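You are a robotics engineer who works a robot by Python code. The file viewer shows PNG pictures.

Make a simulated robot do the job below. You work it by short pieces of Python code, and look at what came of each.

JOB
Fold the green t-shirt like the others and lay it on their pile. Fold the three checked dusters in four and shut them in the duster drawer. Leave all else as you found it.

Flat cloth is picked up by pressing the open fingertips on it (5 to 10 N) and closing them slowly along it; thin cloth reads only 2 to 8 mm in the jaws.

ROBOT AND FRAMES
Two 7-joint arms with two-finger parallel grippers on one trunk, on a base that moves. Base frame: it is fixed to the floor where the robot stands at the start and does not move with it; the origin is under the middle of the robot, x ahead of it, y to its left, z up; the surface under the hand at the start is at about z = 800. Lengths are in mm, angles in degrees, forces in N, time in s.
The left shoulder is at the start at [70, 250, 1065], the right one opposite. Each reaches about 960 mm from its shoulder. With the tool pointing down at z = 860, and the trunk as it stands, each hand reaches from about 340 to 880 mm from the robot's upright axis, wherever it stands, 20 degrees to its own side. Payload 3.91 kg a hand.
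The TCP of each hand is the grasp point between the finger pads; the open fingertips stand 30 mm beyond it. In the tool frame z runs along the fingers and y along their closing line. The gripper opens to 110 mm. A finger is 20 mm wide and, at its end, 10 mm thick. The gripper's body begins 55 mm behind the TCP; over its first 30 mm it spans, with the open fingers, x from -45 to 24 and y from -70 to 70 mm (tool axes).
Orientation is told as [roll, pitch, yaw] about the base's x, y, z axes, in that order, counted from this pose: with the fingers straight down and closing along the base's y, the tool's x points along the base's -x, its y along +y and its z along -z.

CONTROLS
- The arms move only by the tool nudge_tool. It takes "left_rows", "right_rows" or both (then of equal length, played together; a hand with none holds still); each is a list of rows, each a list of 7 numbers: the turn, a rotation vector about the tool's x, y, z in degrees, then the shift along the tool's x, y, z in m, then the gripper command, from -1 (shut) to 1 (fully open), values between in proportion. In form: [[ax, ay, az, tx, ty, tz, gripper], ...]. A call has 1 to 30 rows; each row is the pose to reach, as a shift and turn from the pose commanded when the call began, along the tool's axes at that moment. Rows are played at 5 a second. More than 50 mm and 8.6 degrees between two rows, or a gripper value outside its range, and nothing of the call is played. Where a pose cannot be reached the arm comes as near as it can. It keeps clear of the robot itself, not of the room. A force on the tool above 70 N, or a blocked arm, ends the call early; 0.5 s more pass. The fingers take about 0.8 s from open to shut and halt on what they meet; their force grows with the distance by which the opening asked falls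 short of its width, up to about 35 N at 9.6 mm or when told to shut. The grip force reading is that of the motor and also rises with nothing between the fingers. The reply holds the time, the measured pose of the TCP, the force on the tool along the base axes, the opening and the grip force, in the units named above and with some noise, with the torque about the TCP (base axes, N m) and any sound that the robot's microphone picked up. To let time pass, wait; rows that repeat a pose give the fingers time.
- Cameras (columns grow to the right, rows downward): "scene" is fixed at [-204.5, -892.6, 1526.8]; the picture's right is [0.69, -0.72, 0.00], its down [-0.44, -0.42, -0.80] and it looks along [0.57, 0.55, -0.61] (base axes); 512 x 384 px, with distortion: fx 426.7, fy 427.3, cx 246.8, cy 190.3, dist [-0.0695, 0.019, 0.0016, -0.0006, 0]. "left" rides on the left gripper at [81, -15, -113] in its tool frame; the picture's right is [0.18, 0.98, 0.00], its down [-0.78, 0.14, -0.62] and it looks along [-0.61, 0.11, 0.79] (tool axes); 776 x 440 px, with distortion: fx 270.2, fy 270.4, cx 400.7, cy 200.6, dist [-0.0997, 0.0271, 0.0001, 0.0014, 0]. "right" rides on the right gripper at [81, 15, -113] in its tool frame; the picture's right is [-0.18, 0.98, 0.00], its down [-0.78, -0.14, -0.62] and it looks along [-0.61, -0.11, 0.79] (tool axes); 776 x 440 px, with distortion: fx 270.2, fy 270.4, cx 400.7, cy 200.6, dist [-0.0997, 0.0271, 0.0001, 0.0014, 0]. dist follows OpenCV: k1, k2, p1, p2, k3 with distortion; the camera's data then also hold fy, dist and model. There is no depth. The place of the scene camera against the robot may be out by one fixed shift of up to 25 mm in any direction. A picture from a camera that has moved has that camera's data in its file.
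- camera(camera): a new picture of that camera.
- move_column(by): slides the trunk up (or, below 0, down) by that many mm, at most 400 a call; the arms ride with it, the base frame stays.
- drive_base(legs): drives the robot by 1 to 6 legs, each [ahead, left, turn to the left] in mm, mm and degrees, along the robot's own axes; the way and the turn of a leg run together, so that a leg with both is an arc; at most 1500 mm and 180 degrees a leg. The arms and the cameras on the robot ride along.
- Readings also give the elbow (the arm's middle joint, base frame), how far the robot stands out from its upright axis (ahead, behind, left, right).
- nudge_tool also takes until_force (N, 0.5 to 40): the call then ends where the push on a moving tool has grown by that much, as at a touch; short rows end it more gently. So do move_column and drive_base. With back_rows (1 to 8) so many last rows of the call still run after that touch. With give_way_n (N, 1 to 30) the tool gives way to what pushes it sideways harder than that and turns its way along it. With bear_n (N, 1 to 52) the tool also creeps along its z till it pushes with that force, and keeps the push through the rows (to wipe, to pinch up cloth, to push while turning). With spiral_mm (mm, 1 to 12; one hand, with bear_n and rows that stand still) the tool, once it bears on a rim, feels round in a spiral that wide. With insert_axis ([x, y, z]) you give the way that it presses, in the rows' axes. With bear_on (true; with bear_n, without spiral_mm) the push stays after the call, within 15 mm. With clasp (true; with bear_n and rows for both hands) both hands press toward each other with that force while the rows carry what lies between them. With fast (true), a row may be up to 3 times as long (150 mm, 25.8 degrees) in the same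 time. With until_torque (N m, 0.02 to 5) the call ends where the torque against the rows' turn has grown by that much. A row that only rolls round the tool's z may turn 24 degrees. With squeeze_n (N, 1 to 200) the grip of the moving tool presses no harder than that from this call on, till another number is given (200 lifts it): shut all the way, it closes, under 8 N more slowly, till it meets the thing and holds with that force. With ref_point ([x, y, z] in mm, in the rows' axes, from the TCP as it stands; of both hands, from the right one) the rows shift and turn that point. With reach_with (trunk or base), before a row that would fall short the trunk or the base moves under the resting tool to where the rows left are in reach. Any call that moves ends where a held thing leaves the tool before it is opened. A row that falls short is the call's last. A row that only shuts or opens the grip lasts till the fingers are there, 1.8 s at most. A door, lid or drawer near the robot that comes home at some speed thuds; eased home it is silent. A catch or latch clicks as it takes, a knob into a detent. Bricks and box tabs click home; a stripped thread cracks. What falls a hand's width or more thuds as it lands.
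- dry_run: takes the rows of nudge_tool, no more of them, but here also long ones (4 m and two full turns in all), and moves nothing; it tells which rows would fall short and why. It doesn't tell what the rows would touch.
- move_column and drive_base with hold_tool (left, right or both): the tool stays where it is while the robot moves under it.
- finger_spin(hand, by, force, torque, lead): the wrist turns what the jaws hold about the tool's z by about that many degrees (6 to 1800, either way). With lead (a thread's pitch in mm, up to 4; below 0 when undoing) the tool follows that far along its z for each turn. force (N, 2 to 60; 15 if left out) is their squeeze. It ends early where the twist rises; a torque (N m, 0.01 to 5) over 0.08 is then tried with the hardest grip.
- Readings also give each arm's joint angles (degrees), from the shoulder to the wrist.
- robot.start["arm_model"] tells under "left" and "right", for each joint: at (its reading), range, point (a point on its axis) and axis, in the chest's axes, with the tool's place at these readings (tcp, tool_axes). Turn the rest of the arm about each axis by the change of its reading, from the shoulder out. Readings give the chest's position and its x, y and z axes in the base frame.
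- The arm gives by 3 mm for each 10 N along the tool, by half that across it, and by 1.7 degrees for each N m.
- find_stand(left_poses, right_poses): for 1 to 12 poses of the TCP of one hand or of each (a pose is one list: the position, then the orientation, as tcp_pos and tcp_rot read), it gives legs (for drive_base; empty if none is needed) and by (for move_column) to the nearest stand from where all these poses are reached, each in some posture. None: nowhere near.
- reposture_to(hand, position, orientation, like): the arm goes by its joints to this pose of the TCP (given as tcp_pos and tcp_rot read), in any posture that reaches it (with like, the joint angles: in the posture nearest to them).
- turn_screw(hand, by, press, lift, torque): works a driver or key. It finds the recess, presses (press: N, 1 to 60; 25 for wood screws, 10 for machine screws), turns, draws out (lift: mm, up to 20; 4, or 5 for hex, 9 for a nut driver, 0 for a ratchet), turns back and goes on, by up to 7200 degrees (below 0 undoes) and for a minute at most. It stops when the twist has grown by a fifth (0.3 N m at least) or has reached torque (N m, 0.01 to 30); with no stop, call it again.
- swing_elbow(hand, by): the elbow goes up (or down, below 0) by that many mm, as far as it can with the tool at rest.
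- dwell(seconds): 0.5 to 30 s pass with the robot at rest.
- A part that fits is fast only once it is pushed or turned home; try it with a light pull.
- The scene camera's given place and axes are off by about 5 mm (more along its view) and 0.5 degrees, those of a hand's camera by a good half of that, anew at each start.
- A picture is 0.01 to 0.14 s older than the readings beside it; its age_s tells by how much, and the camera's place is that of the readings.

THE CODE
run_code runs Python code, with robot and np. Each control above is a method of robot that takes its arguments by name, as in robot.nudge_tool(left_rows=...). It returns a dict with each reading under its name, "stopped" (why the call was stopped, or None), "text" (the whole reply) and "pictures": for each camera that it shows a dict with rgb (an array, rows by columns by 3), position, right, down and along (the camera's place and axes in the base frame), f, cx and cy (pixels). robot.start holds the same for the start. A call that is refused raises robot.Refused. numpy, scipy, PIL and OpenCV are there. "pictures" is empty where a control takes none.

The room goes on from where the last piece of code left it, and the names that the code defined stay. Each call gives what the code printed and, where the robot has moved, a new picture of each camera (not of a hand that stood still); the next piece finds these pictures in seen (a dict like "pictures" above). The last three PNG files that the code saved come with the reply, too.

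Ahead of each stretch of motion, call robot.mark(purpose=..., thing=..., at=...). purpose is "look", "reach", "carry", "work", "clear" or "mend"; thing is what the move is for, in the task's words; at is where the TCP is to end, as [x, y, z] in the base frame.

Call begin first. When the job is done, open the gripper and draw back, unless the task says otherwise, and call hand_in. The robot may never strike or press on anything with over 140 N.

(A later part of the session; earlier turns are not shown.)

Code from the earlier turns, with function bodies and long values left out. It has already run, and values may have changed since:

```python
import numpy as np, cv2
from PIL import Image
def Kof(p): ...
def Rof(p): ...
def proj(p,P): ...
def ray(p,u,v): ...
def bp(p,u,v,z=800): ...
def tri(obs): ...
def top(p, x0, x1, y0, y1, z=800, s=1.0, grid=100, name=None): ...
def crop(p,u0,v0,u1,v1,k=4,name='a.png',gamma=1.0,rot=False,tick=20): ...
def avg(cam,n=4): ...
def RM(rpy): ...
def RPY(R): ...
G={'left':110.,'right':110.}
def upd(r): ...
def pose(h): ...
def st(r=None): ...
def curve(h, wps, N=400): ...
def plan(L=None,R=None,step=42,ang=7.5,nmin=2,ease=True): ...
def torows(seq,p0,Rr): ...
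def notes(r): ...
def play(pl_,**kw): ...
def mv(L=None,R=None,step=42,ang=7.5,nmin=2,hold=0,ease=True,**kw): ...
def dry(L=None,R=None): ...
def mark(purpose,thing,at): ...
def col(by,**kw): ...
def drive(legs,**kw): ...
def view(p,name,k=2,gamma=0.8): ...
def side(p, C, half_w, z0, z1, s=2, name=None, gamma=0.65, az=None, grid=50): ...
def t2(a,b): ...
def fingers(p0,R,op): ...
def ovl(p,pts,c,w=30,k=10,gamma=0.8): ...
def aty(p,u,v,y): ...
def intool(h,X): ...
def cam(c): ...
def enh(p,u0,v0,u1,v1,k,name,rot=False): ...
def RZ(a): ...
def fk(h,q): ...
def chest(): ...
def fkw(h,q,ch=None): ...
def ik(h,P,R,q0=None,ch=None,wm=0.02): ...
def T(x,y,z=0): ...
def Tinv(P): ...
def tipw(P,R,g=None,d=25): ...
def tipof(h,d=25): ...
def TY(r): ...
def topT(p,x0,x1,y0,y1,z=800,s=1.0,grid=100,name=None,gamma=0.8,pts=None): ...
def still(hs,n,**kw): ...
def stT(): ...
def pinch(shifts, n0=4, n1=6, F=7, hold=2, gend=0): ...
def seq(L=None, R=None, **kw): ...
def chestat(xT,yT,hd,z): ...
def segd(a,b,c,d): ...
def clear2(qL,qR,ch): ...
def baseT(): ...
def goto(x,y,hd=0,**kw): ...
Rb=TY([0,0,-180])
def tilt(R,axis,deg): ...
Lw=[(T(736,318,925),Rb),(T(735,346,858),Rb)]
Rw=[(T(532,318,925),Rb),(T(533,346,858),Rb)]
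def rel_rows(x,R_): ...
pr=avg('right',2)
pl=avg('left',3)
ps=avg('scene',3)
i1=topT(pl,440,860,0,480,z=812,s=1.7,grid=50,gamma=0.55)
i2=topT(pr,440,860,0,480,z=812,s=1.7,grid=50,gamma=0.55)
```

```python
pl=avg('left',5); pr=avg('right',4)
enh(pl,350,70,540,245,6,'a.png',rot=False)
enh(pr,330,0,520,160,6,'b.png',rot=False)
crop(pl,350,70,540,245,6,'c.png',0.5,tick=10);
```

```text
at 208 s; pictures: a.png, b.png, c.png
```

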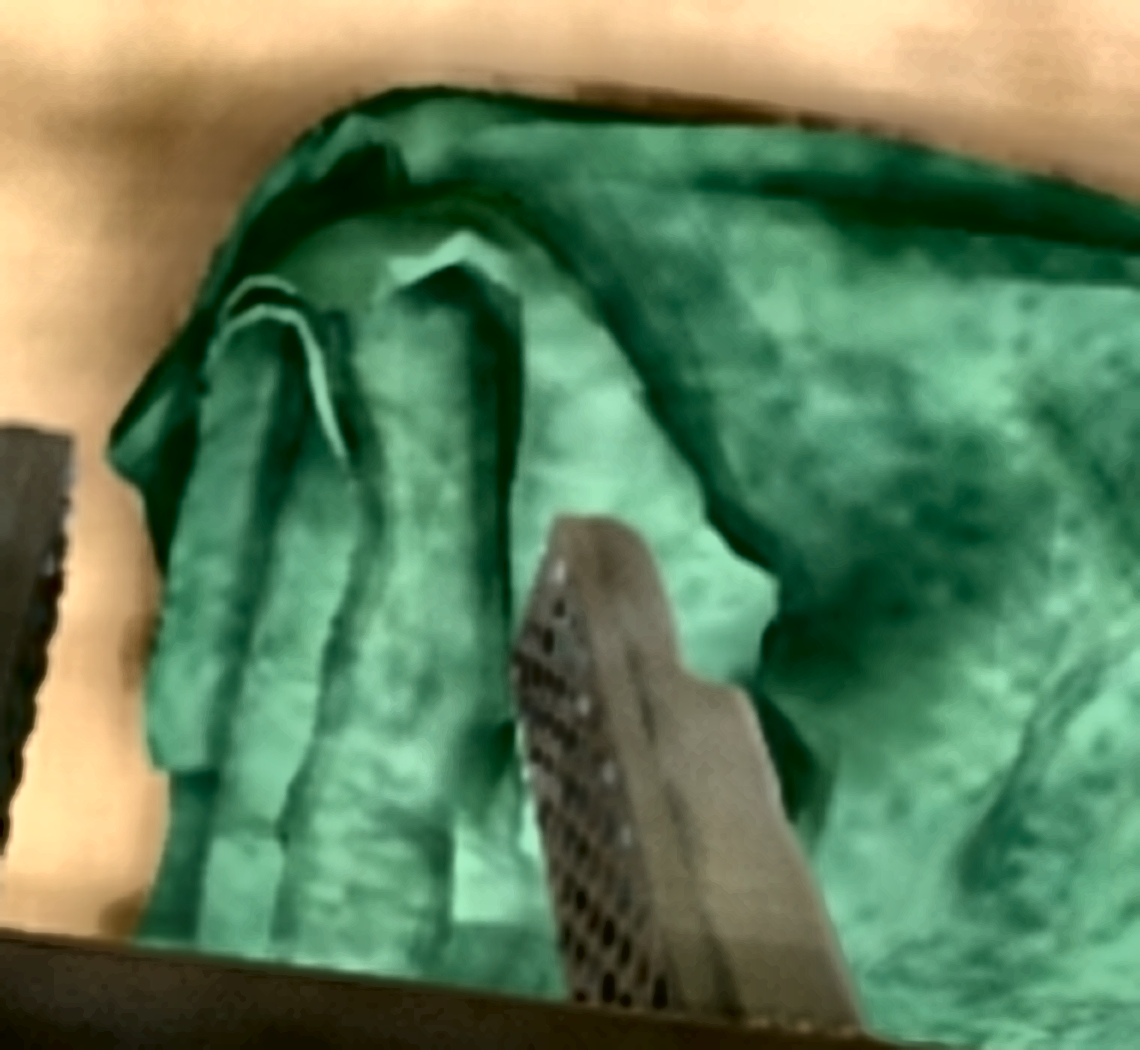

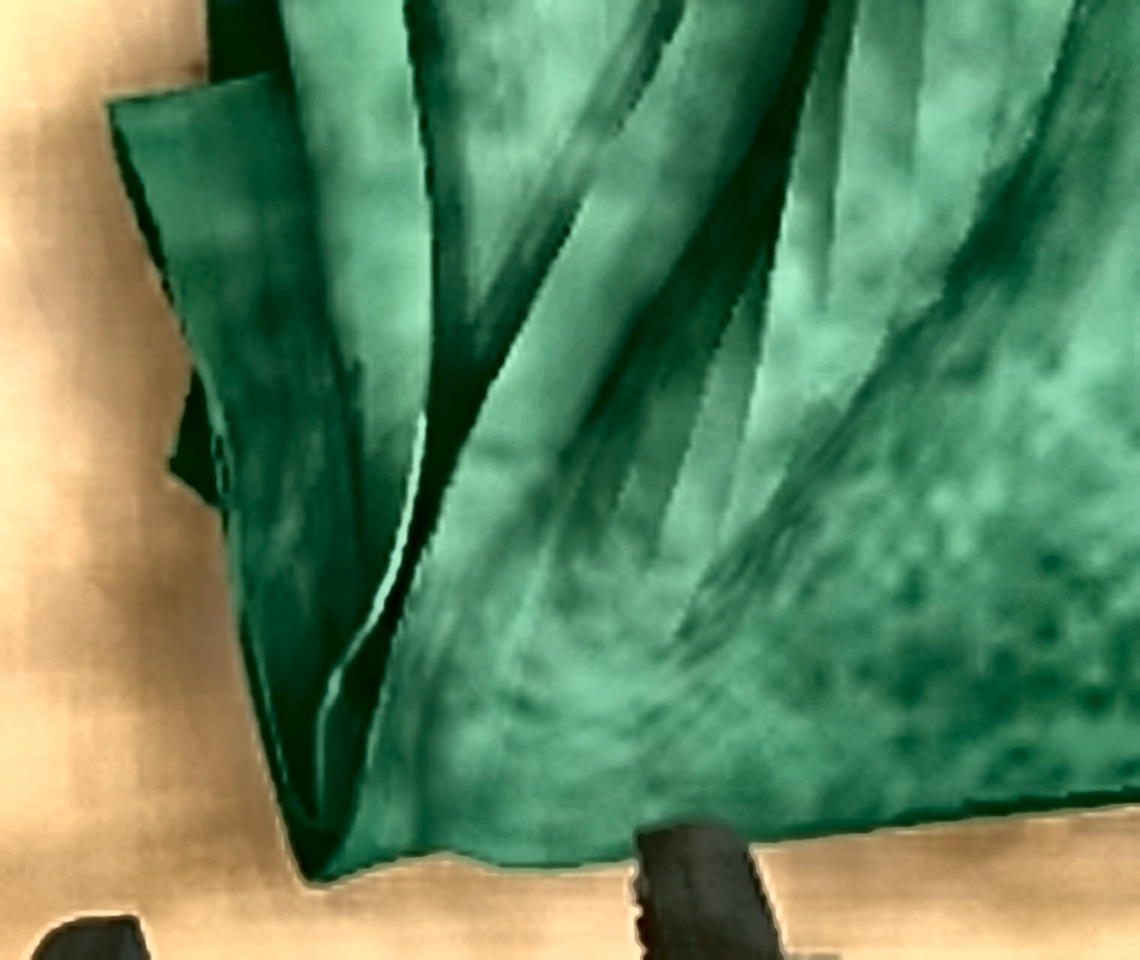

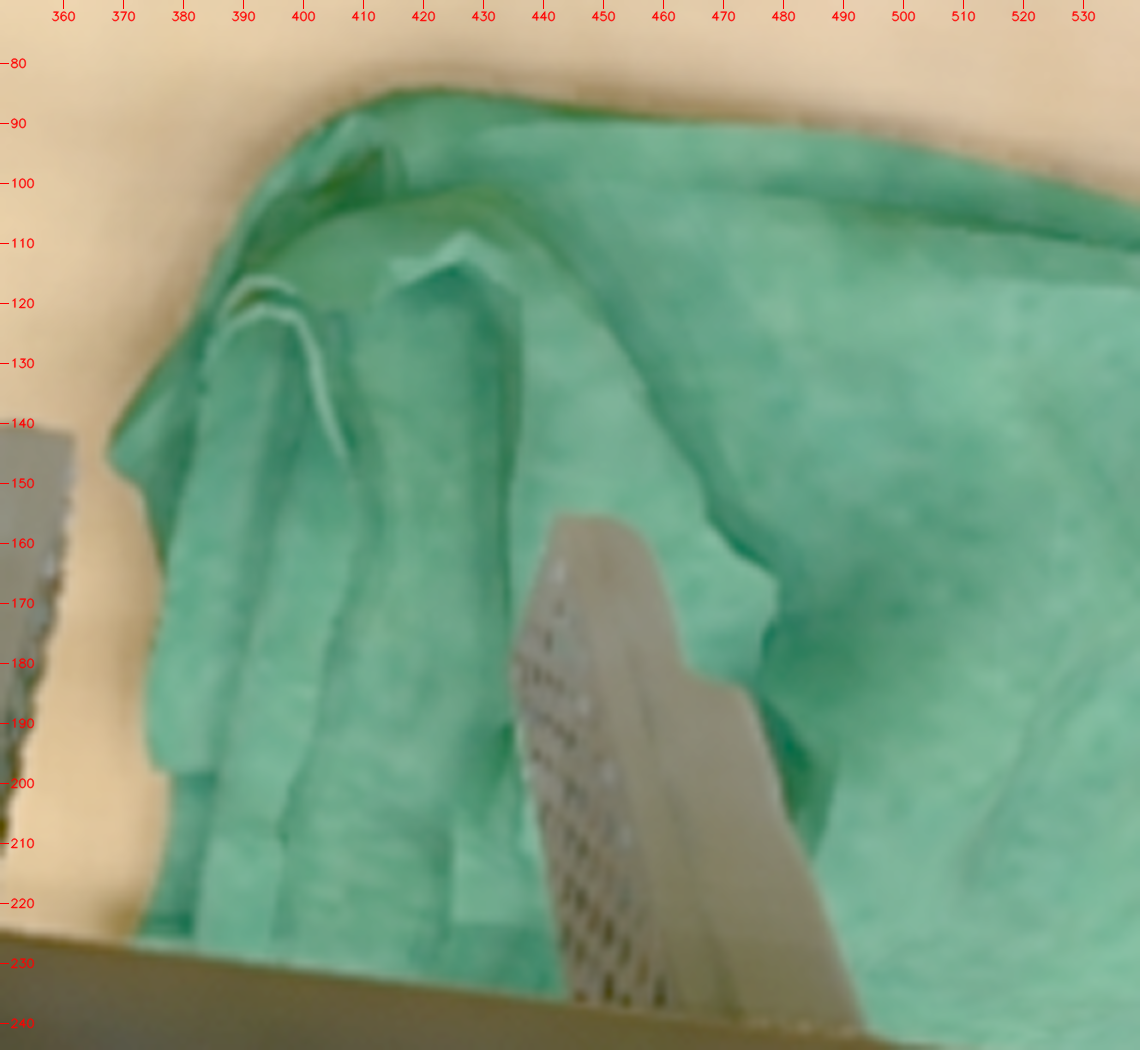

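```python
mark('mend','green t-shirt hem',T(655,325,850))
Lw=[(T(640,335,925),Rb,60)]; Rw=[(T(435,360,935),Rb,48)]
dry(Lw,Rw)
r=mv(Lw,Rw,step=30); stT()
pl2=avg('left',5)
enh(pl2,290,0,540,235,5,'a.png')
crop(pl2,290,0,540,235,5,'b.png',0.5,tick=10);
```

```text
every row is in reach
  > left joints allow a turn about the tool's z of: [60.0, -280.0]
  > right joints allow a turn about the tool's z of: [60.0, -280.0]
L T [640.7 334.1 925.7] [-0.3, 0.0, 175.1] F [0.3, -0.1, -0.3] op 60.1 0.0 q [93, 29, -93, 100, 92, -88, -109]
R T [434.1 362.5 936.3] [-0.1, -0.1, 175.0] F [-0.9, -0.5, -1.1] op 47.9 0.2 q [95, 2, -92, 112, -87, 87, 110]
at 211 s; pictures: scene, right, left, a.png, b.png
```

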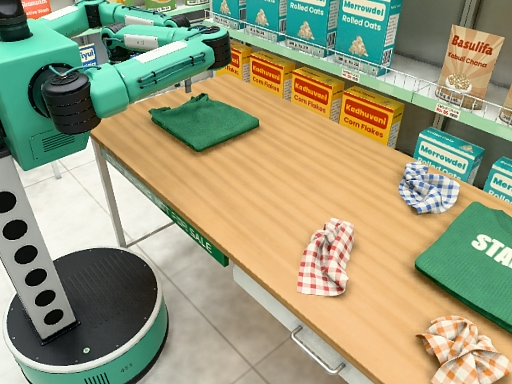

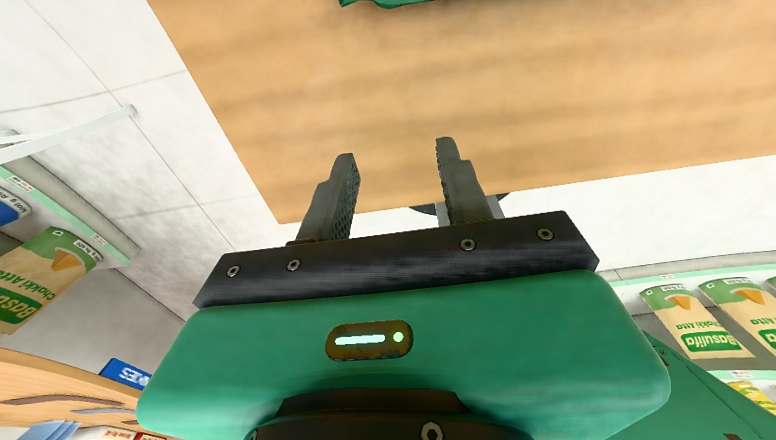

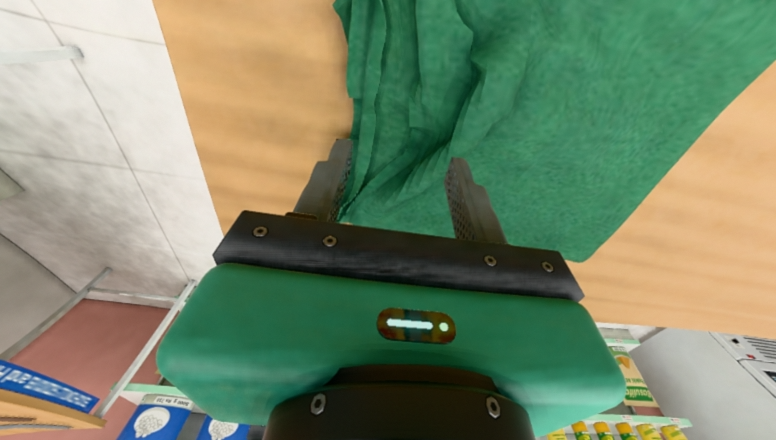

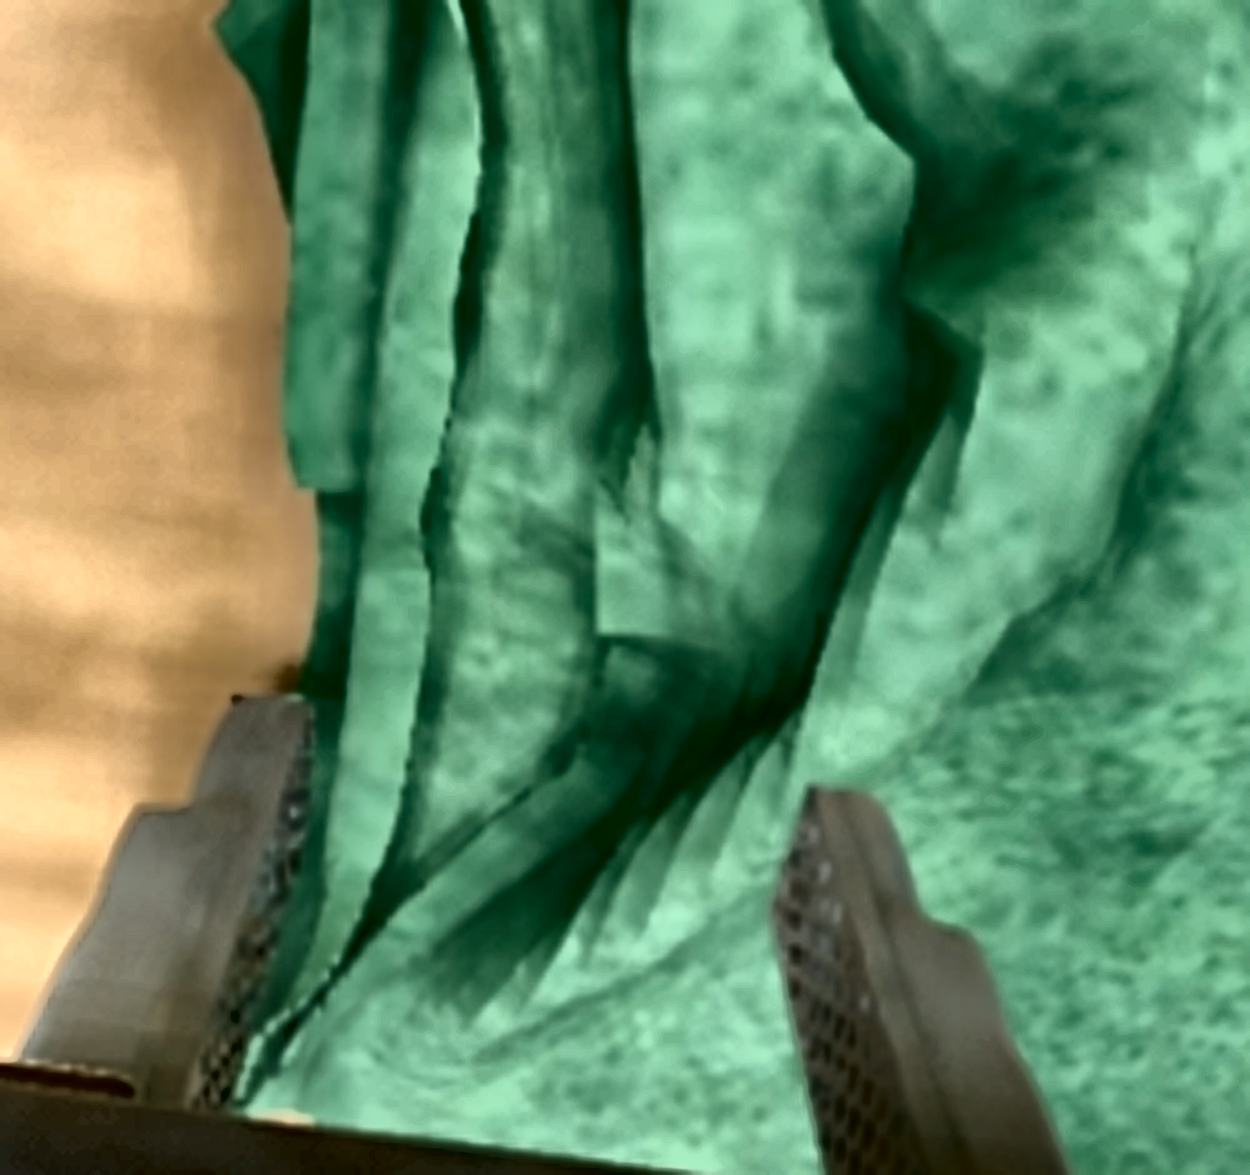

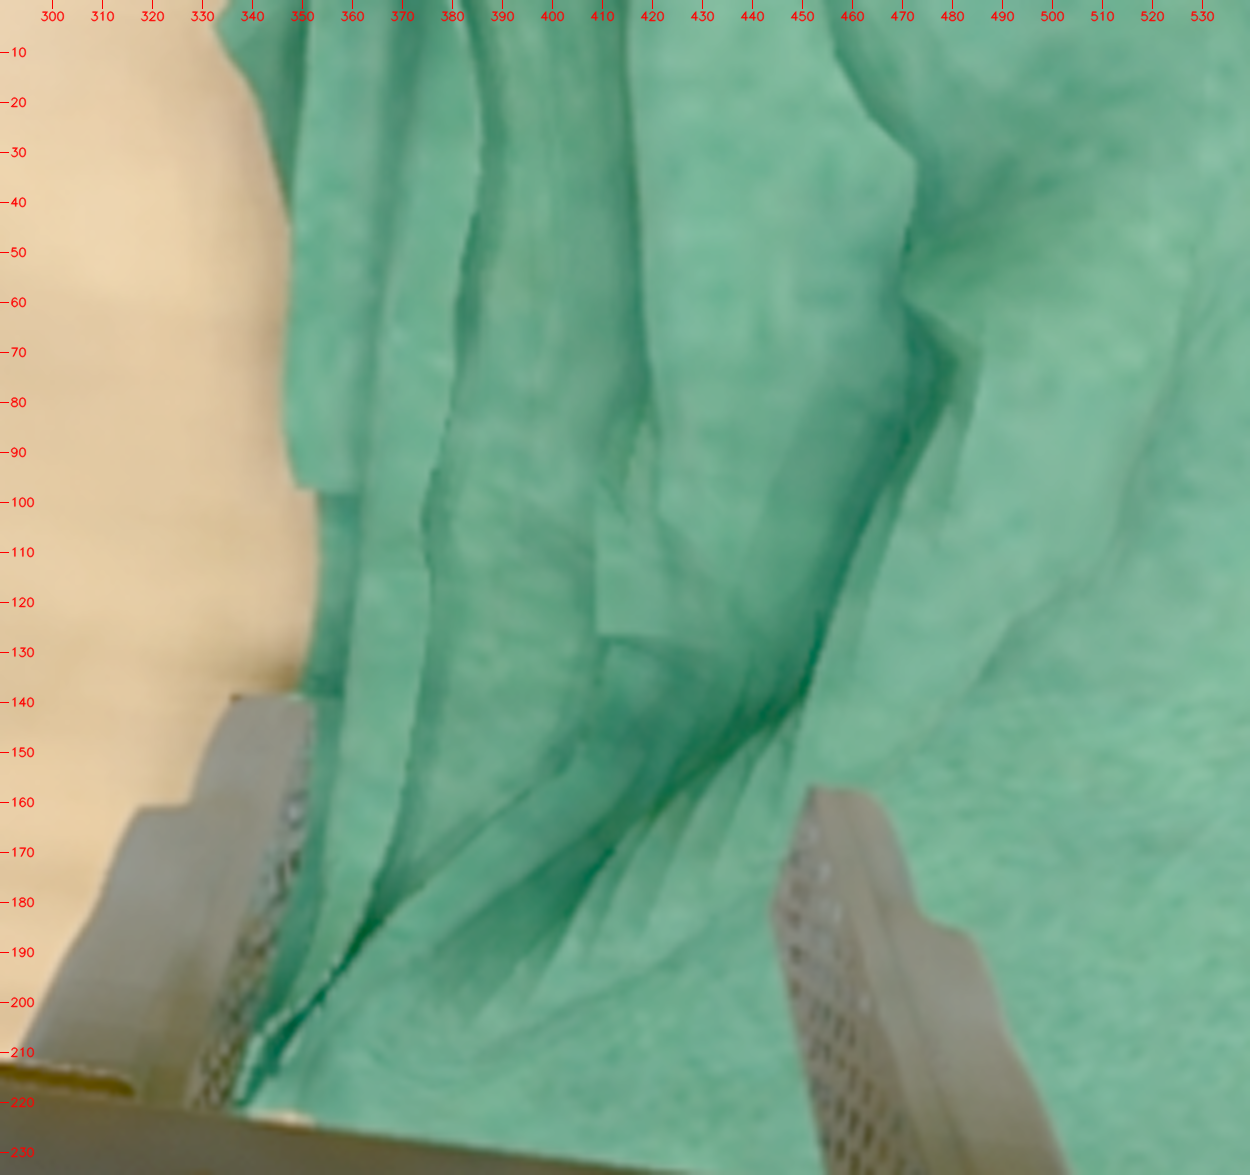

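```python
for a,b in[((479,168),(473,32)),((425,223),(409,127)),((378,198),(350,97))]:
    X,e=tri([(pl,*a),(pl2,*b)]); print(Tinv(X).round(),e)
def stroke(h,d,F=3,n0=3,n1=4,hold=1):
    p0,R=pose(h); dt=R.T@np.array(d,float)/1000; g=G[h]/55-1
    rows=[[0,0,0,0,0,0,g]]*n0+[[0,0,0,float(dt[0]*i/n1),float(dt[1]*i/n1),0,g] for i in range(1,n1+1)]
    rows+=[rows[-1]]*hold
    r=upd(robot.nudge_tool(**{h+'_rows':rows},bear_n=F)); notes(r)
    if r['stopped']: print('STOPPED',r['stopped'])
    return r
mark('mend','green t-shirt hem',T(630,362,838))
r=mv([(T(632,322,875),Rb,8),(T(630,318,843),Rb,4)],step=26); stT()
r=stroke('left',T(0,42),F=3,n0=4,n1=5); stT()
r=mv([(T(640,358,875),Rb,4),(T(690,330,900),Rb,4)],step=26)
pl2=avg('left',3); crop(pl2,290,0,540,235,5,'b.png',0.5,tick=10)
topT(pl2,480,800,200,440,z=815,s=3,grid=20,gamma=0.5,name='a.png');
```

```text
[711. 296. 826.] [0.4, 0.4]
[631. 324. 816.] [0.8, 0.8]
[644. 378. 802.] [1.5, 1.5]
  > left joints allow a turn about the tool's z of: [60.0, -280.0]
L T [628.8 318.2 842.8] [0.1, -0.2, 175.0] F [0.1, 0.2, -0.4] op 3.4 0.0 q [86, 27, -97, 100, 85, -82, -107]
R T [434.1 362.4 936.3] [-0.1, -0.1, 175.0] F [0.1, 0.1, 0.0] op 47.9 0.1 q [95, 2, -92, 112, -87, 87, 110]
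  > left joints allow a turn about the tool's z of: [60.0, -280.0]
L T [629.2 361.  834.6] [0.2, -0.2, 175.0] F [0.0, -0.4, 1.4] op 3.4 0.3 q [86, 33, -98, 102, 84, -81, -110]
R T [434.  362.6 936.3] [-0.1, -0.1, 175.0] F [0.2, 1.2, -0.2] op 47.9 0.1 q [95, 2, -92, 112, -87, 87, 110]
  > left joints allow a turn about the tool's z of: [50.0, -290.0]
at 217 s; pictures: scene, left, b.png, a.png
```

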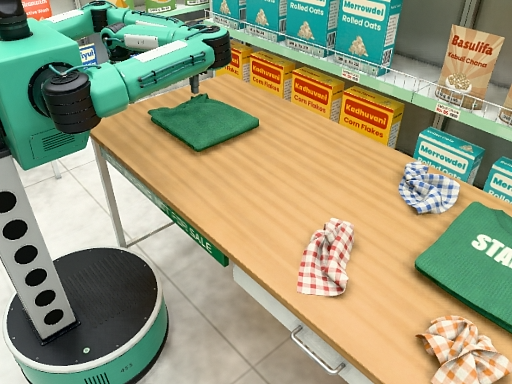

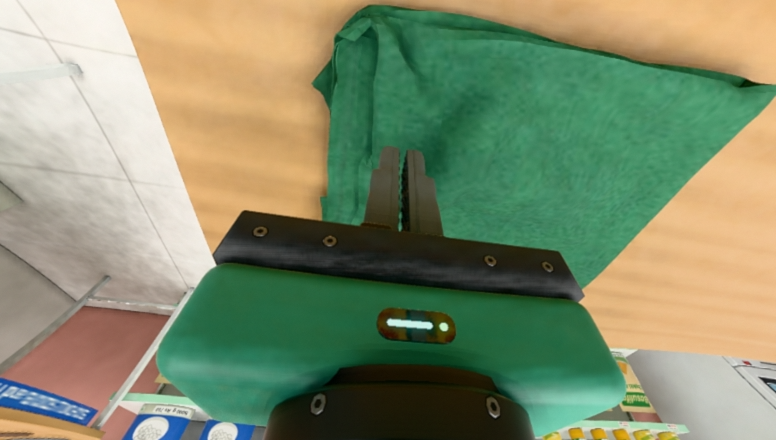

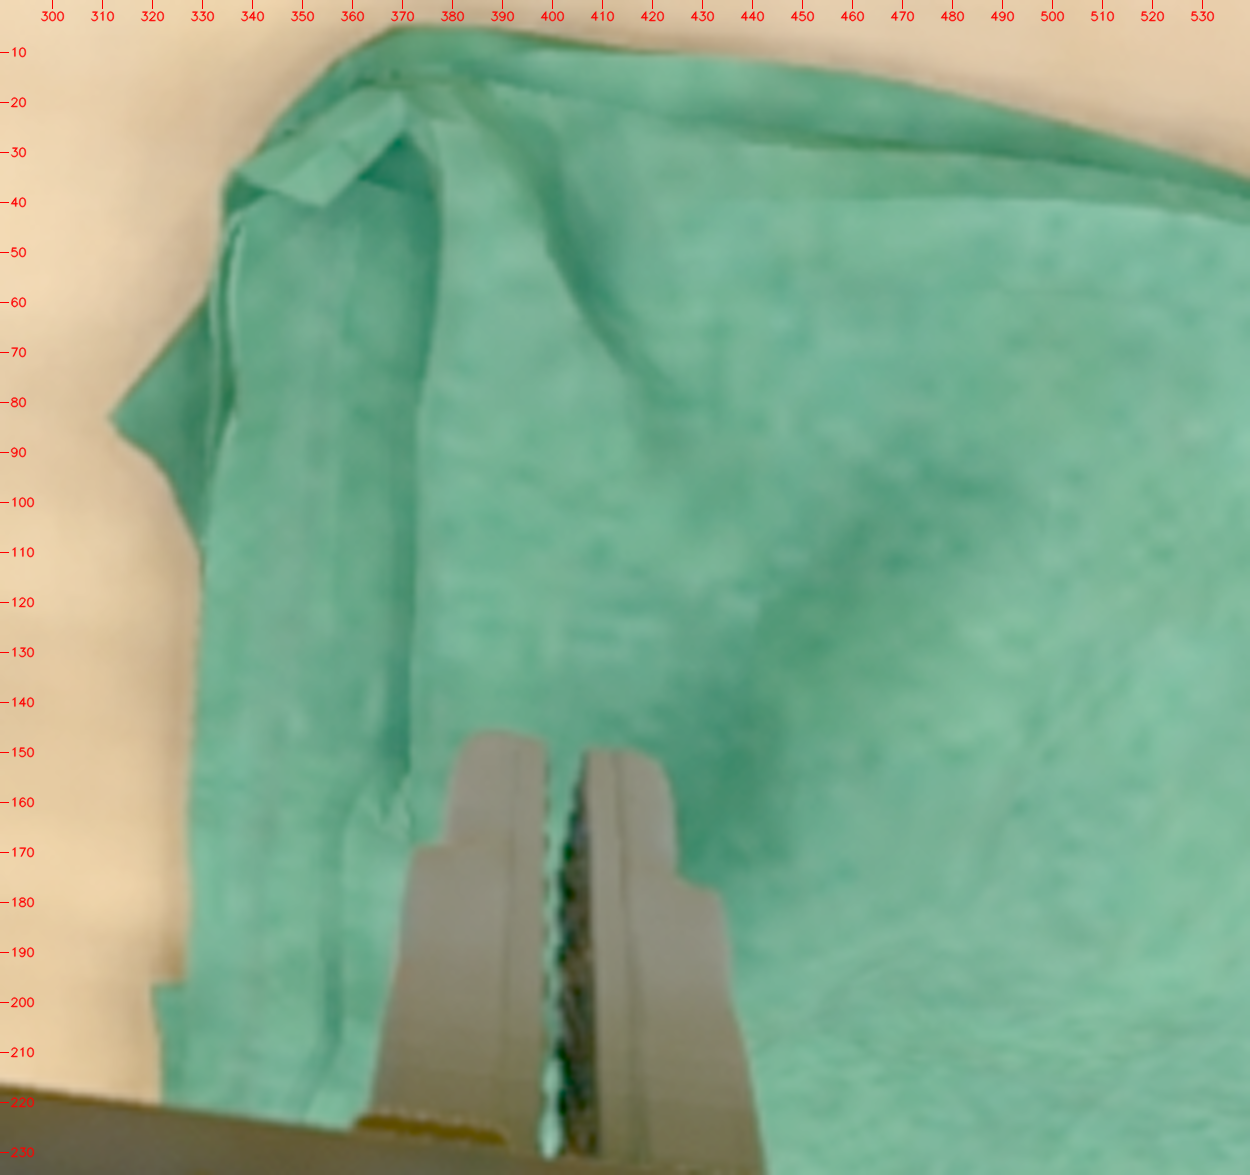

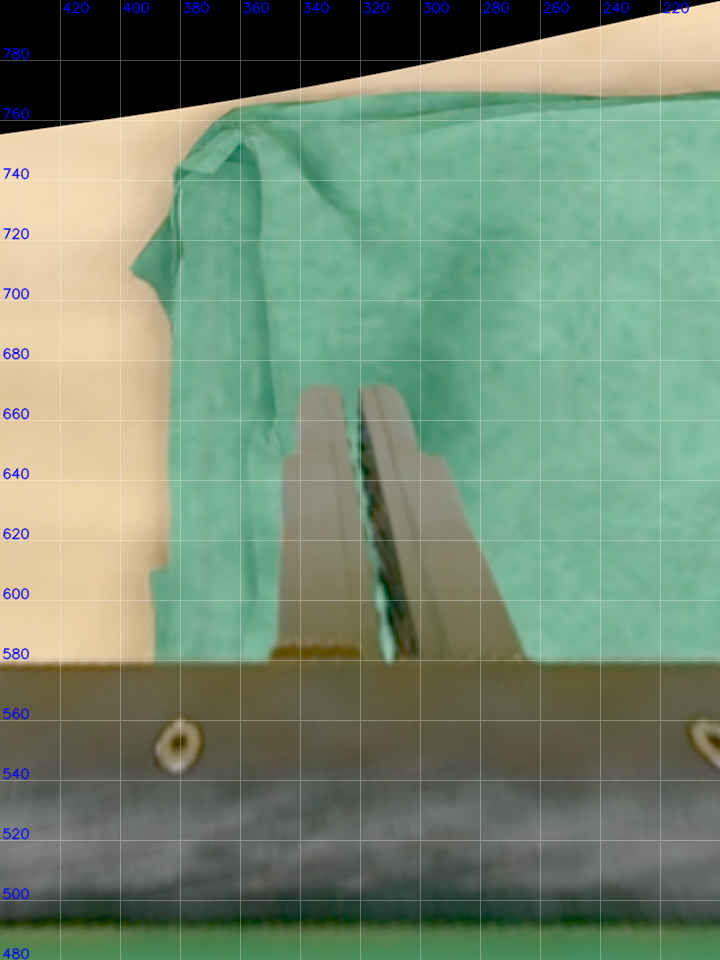

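```python
mark('mend','green t-shirt hem corner',T(752,358,838))
r=mv([(T(712,328,870),Rb,4),(T(718,328,842),Rb,4)],step=26)
r=stroke('left',T(30,28),F=2.5,n0=3,n1=5); stT()
mark('reach','folded green t-shirt',T(730,365,836))
r=mv([(T(750,360,870),Rb,10),(T(730,366,900),Rb,50)],[(T(470,362,925),Rb,48),(T(528,364,900),Rb,50)],step=26); stT()
pl2=avg('left',3); pr=avg('right',3); ps=avg('scene',3)
i1=topT(pl2,620,800,280,440,z=810,s=4.5,grid=20,gamma=0.5); i2=topT(pr,450,630,280,440,z=810,s=4.5,grid=20,gamma=0.5)
Image.fromarray(np.hstack([i1,i2])).save('a.png')
crop(ps,135,75,275,165,8,'b.png',0.55);
```

```text
> left joints allow a turn about the tool's z of: [50.0, -290.0]
  > left joints allow a turn about the tool's z of: [40.0, -300.0]
L T [746.2 357.1 840.5] [0.0, -0.2, 175.6] F [-1.2, 0.2, 2.6] op 3.1 0.1 q [85, 23, -95, 77, 87, -82, -126]
R T [434.  362.2 936.4] [-0.1, -0.1, 175.0] F [0.4, 0.6, -0.1] op 47.9 0.0 q [94, 2, -92, 112, -87, 86, 110]
  > left joints allow a turn about the tool's z of: [40.0, -290.0]
  > right joints allow a turn about the tool's z of: [70.0, -260.0]
L T [729.8 367.5 899.8] [0.0, 0.2, 175.3] F [0.4, -0.2, 0.9] op 49.4 0.2 q [89, 27, -92, 83, 89, -86, -124]
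R T [527.8 363.1 899.2] [-0.2, 0.1, 175.1] F [-0.5, 0.4, 0.5] op 49.5 0.1 q [91, 4, -95, 99, -90, 84, 96]
at 222 s; pictures: scene, right, left, a.png, b.png
```

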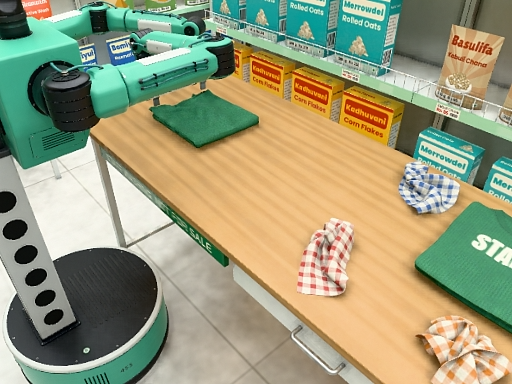

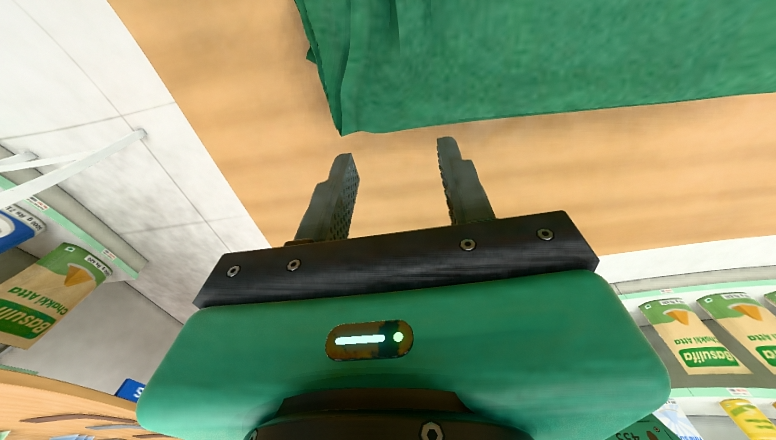

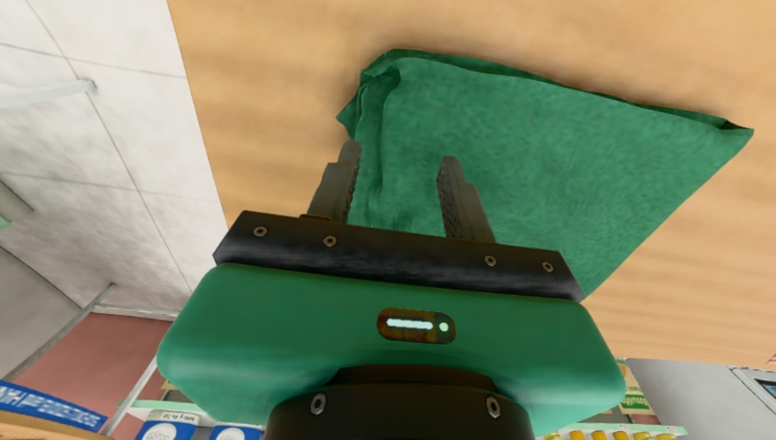

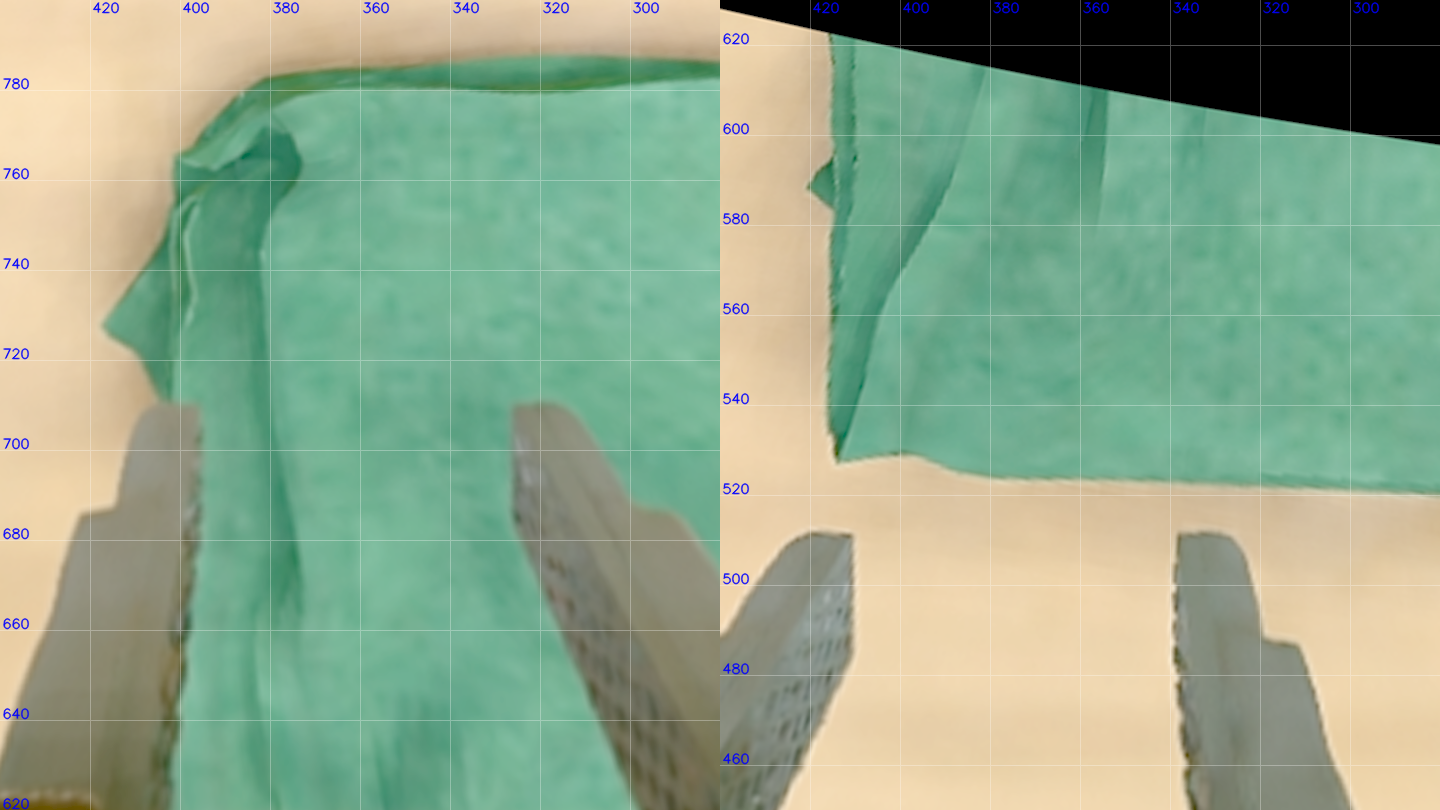

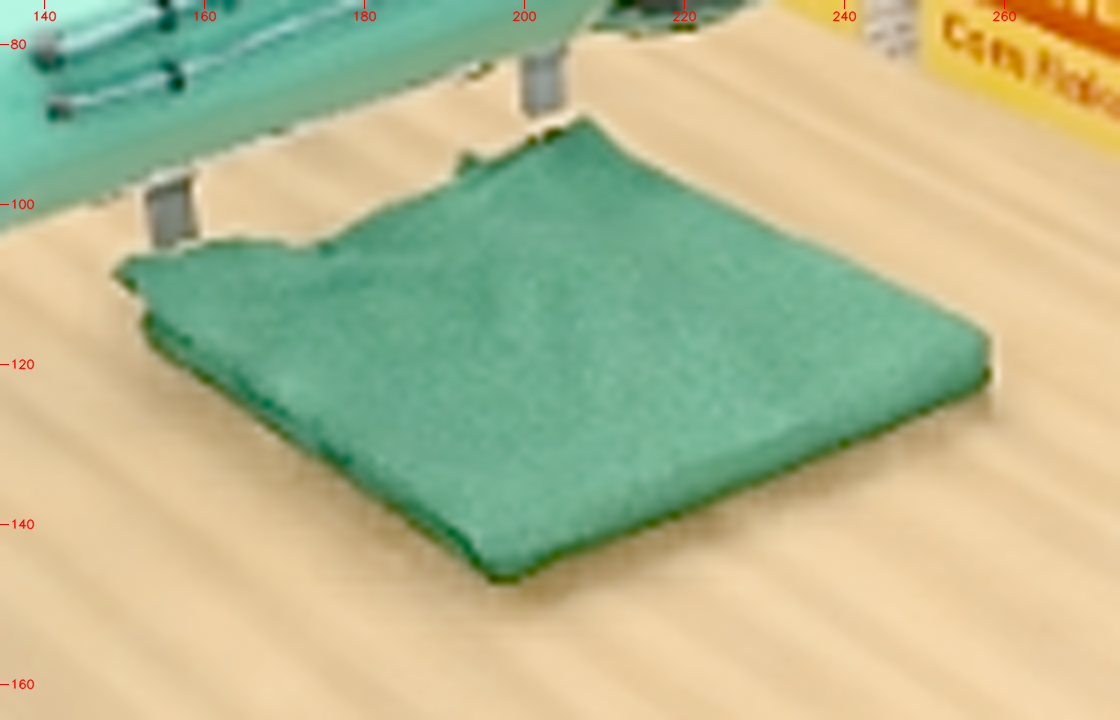

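```python
Rt=tilt(Rb,T(1,0,0),-6)
def pre(x,y,Rt,zt=816,g=50): return tipw(T(x,y,zt),Rt,g,d=30)
r=mv([pre(752,386,Rt,822,50)],[pre(560,395,Rt,822,52)],step=24); stT()
mark('work','folded green t-shirt: pinch the shoulders',T(752,368,836))
r=pinch({'left':T(0,-17),'right':T(0,-17)},n0=8,n1=7,F=7,hold=4); stT()
```

```text
> left joints allow a turn about the tool's z of: [40.0, -300.0]
  > right joints allow a turn about the tool's z of: [80.0, -260.0]
L T [753.5 387.6 851.6] [5.9, 0.1, 175.2] F [-0.6, -0.1, -0.3] op 49.4 0.1 q [85, 29, -92, 78, 90, -79, -131]
R T [559.6 398.8 852.7] [6.4, -0.2, 175.1] F [-1.2, -0.6, 0.8] op 51.7 0.1 q [89, -5, -99, 84, -90, 87, 90]
  > left joints allow a turn about the tool's z of: [40.0, -300.0]
  > right joints allow a turn about the tool's z of: [80.0, -260.0]
L T [753.9 369.4 837.3] [5.9, 0.2, 175.0] F [-0.3, 2.1, 7.1] op 6.3 23.4 q [83, 26, -92, 77, 89, -79, -130]
R T [559.3 380.4 837.4] [6.3, -0.1, 175.1] F [1.1, 2.4, 6.6] op 4.8 23.0 q [88, -3, -101, 87, -92, 86, 90]
at 228 s; pictures: scene, right, left
```

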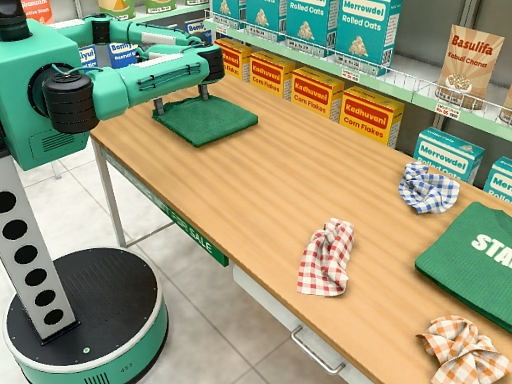

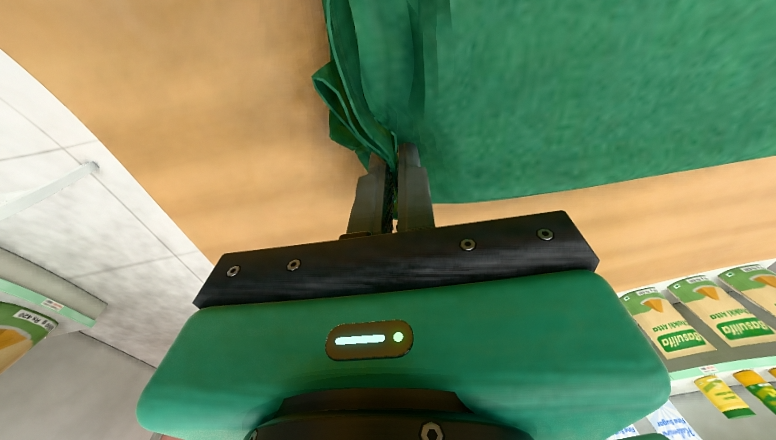

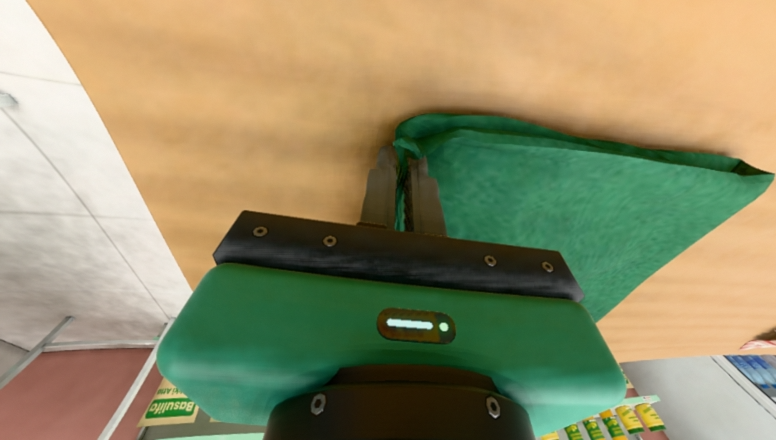

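```python
mark('carry','folded green t-shirt',T(752,355,885))
r=mv([(T(753,362,883),Rb)],[(T(559,372,883),Rb)],step=18); stT()
pl2=avg('left',3); pr=avg('right',3); ps=avg('scene',3)
enh(pr,280,0,500,230,4.5,'a.png'); enh(pl2,300,40,560,240,4.5,'b.png')
crop(ps,135,70,275,165,8,'c.png',0.55);
```

```text
> left joints allow a turn about the tool's z of: [40.0, -300.0]
  > right joints allow a turn about the tool's z of: [80.0, -260.0]
L T [752.2 362.  879.6] [0.1, 0.0, 175.2] F [-0.8, 0.2, 0.4] op 5.8 22.3 q [88, 24, -93, 77, 88, -86, -127]
R T [560.3 370.8 880.9] [0.0, -0.1, 175.4] F [-0.2, 0.0, 0.3] op 4.2 22.4 q [90, 2, -96, 93, -91, 84, 90]
at 229 s; pictures: scene, right, left, a.png, b.png, c.png
```

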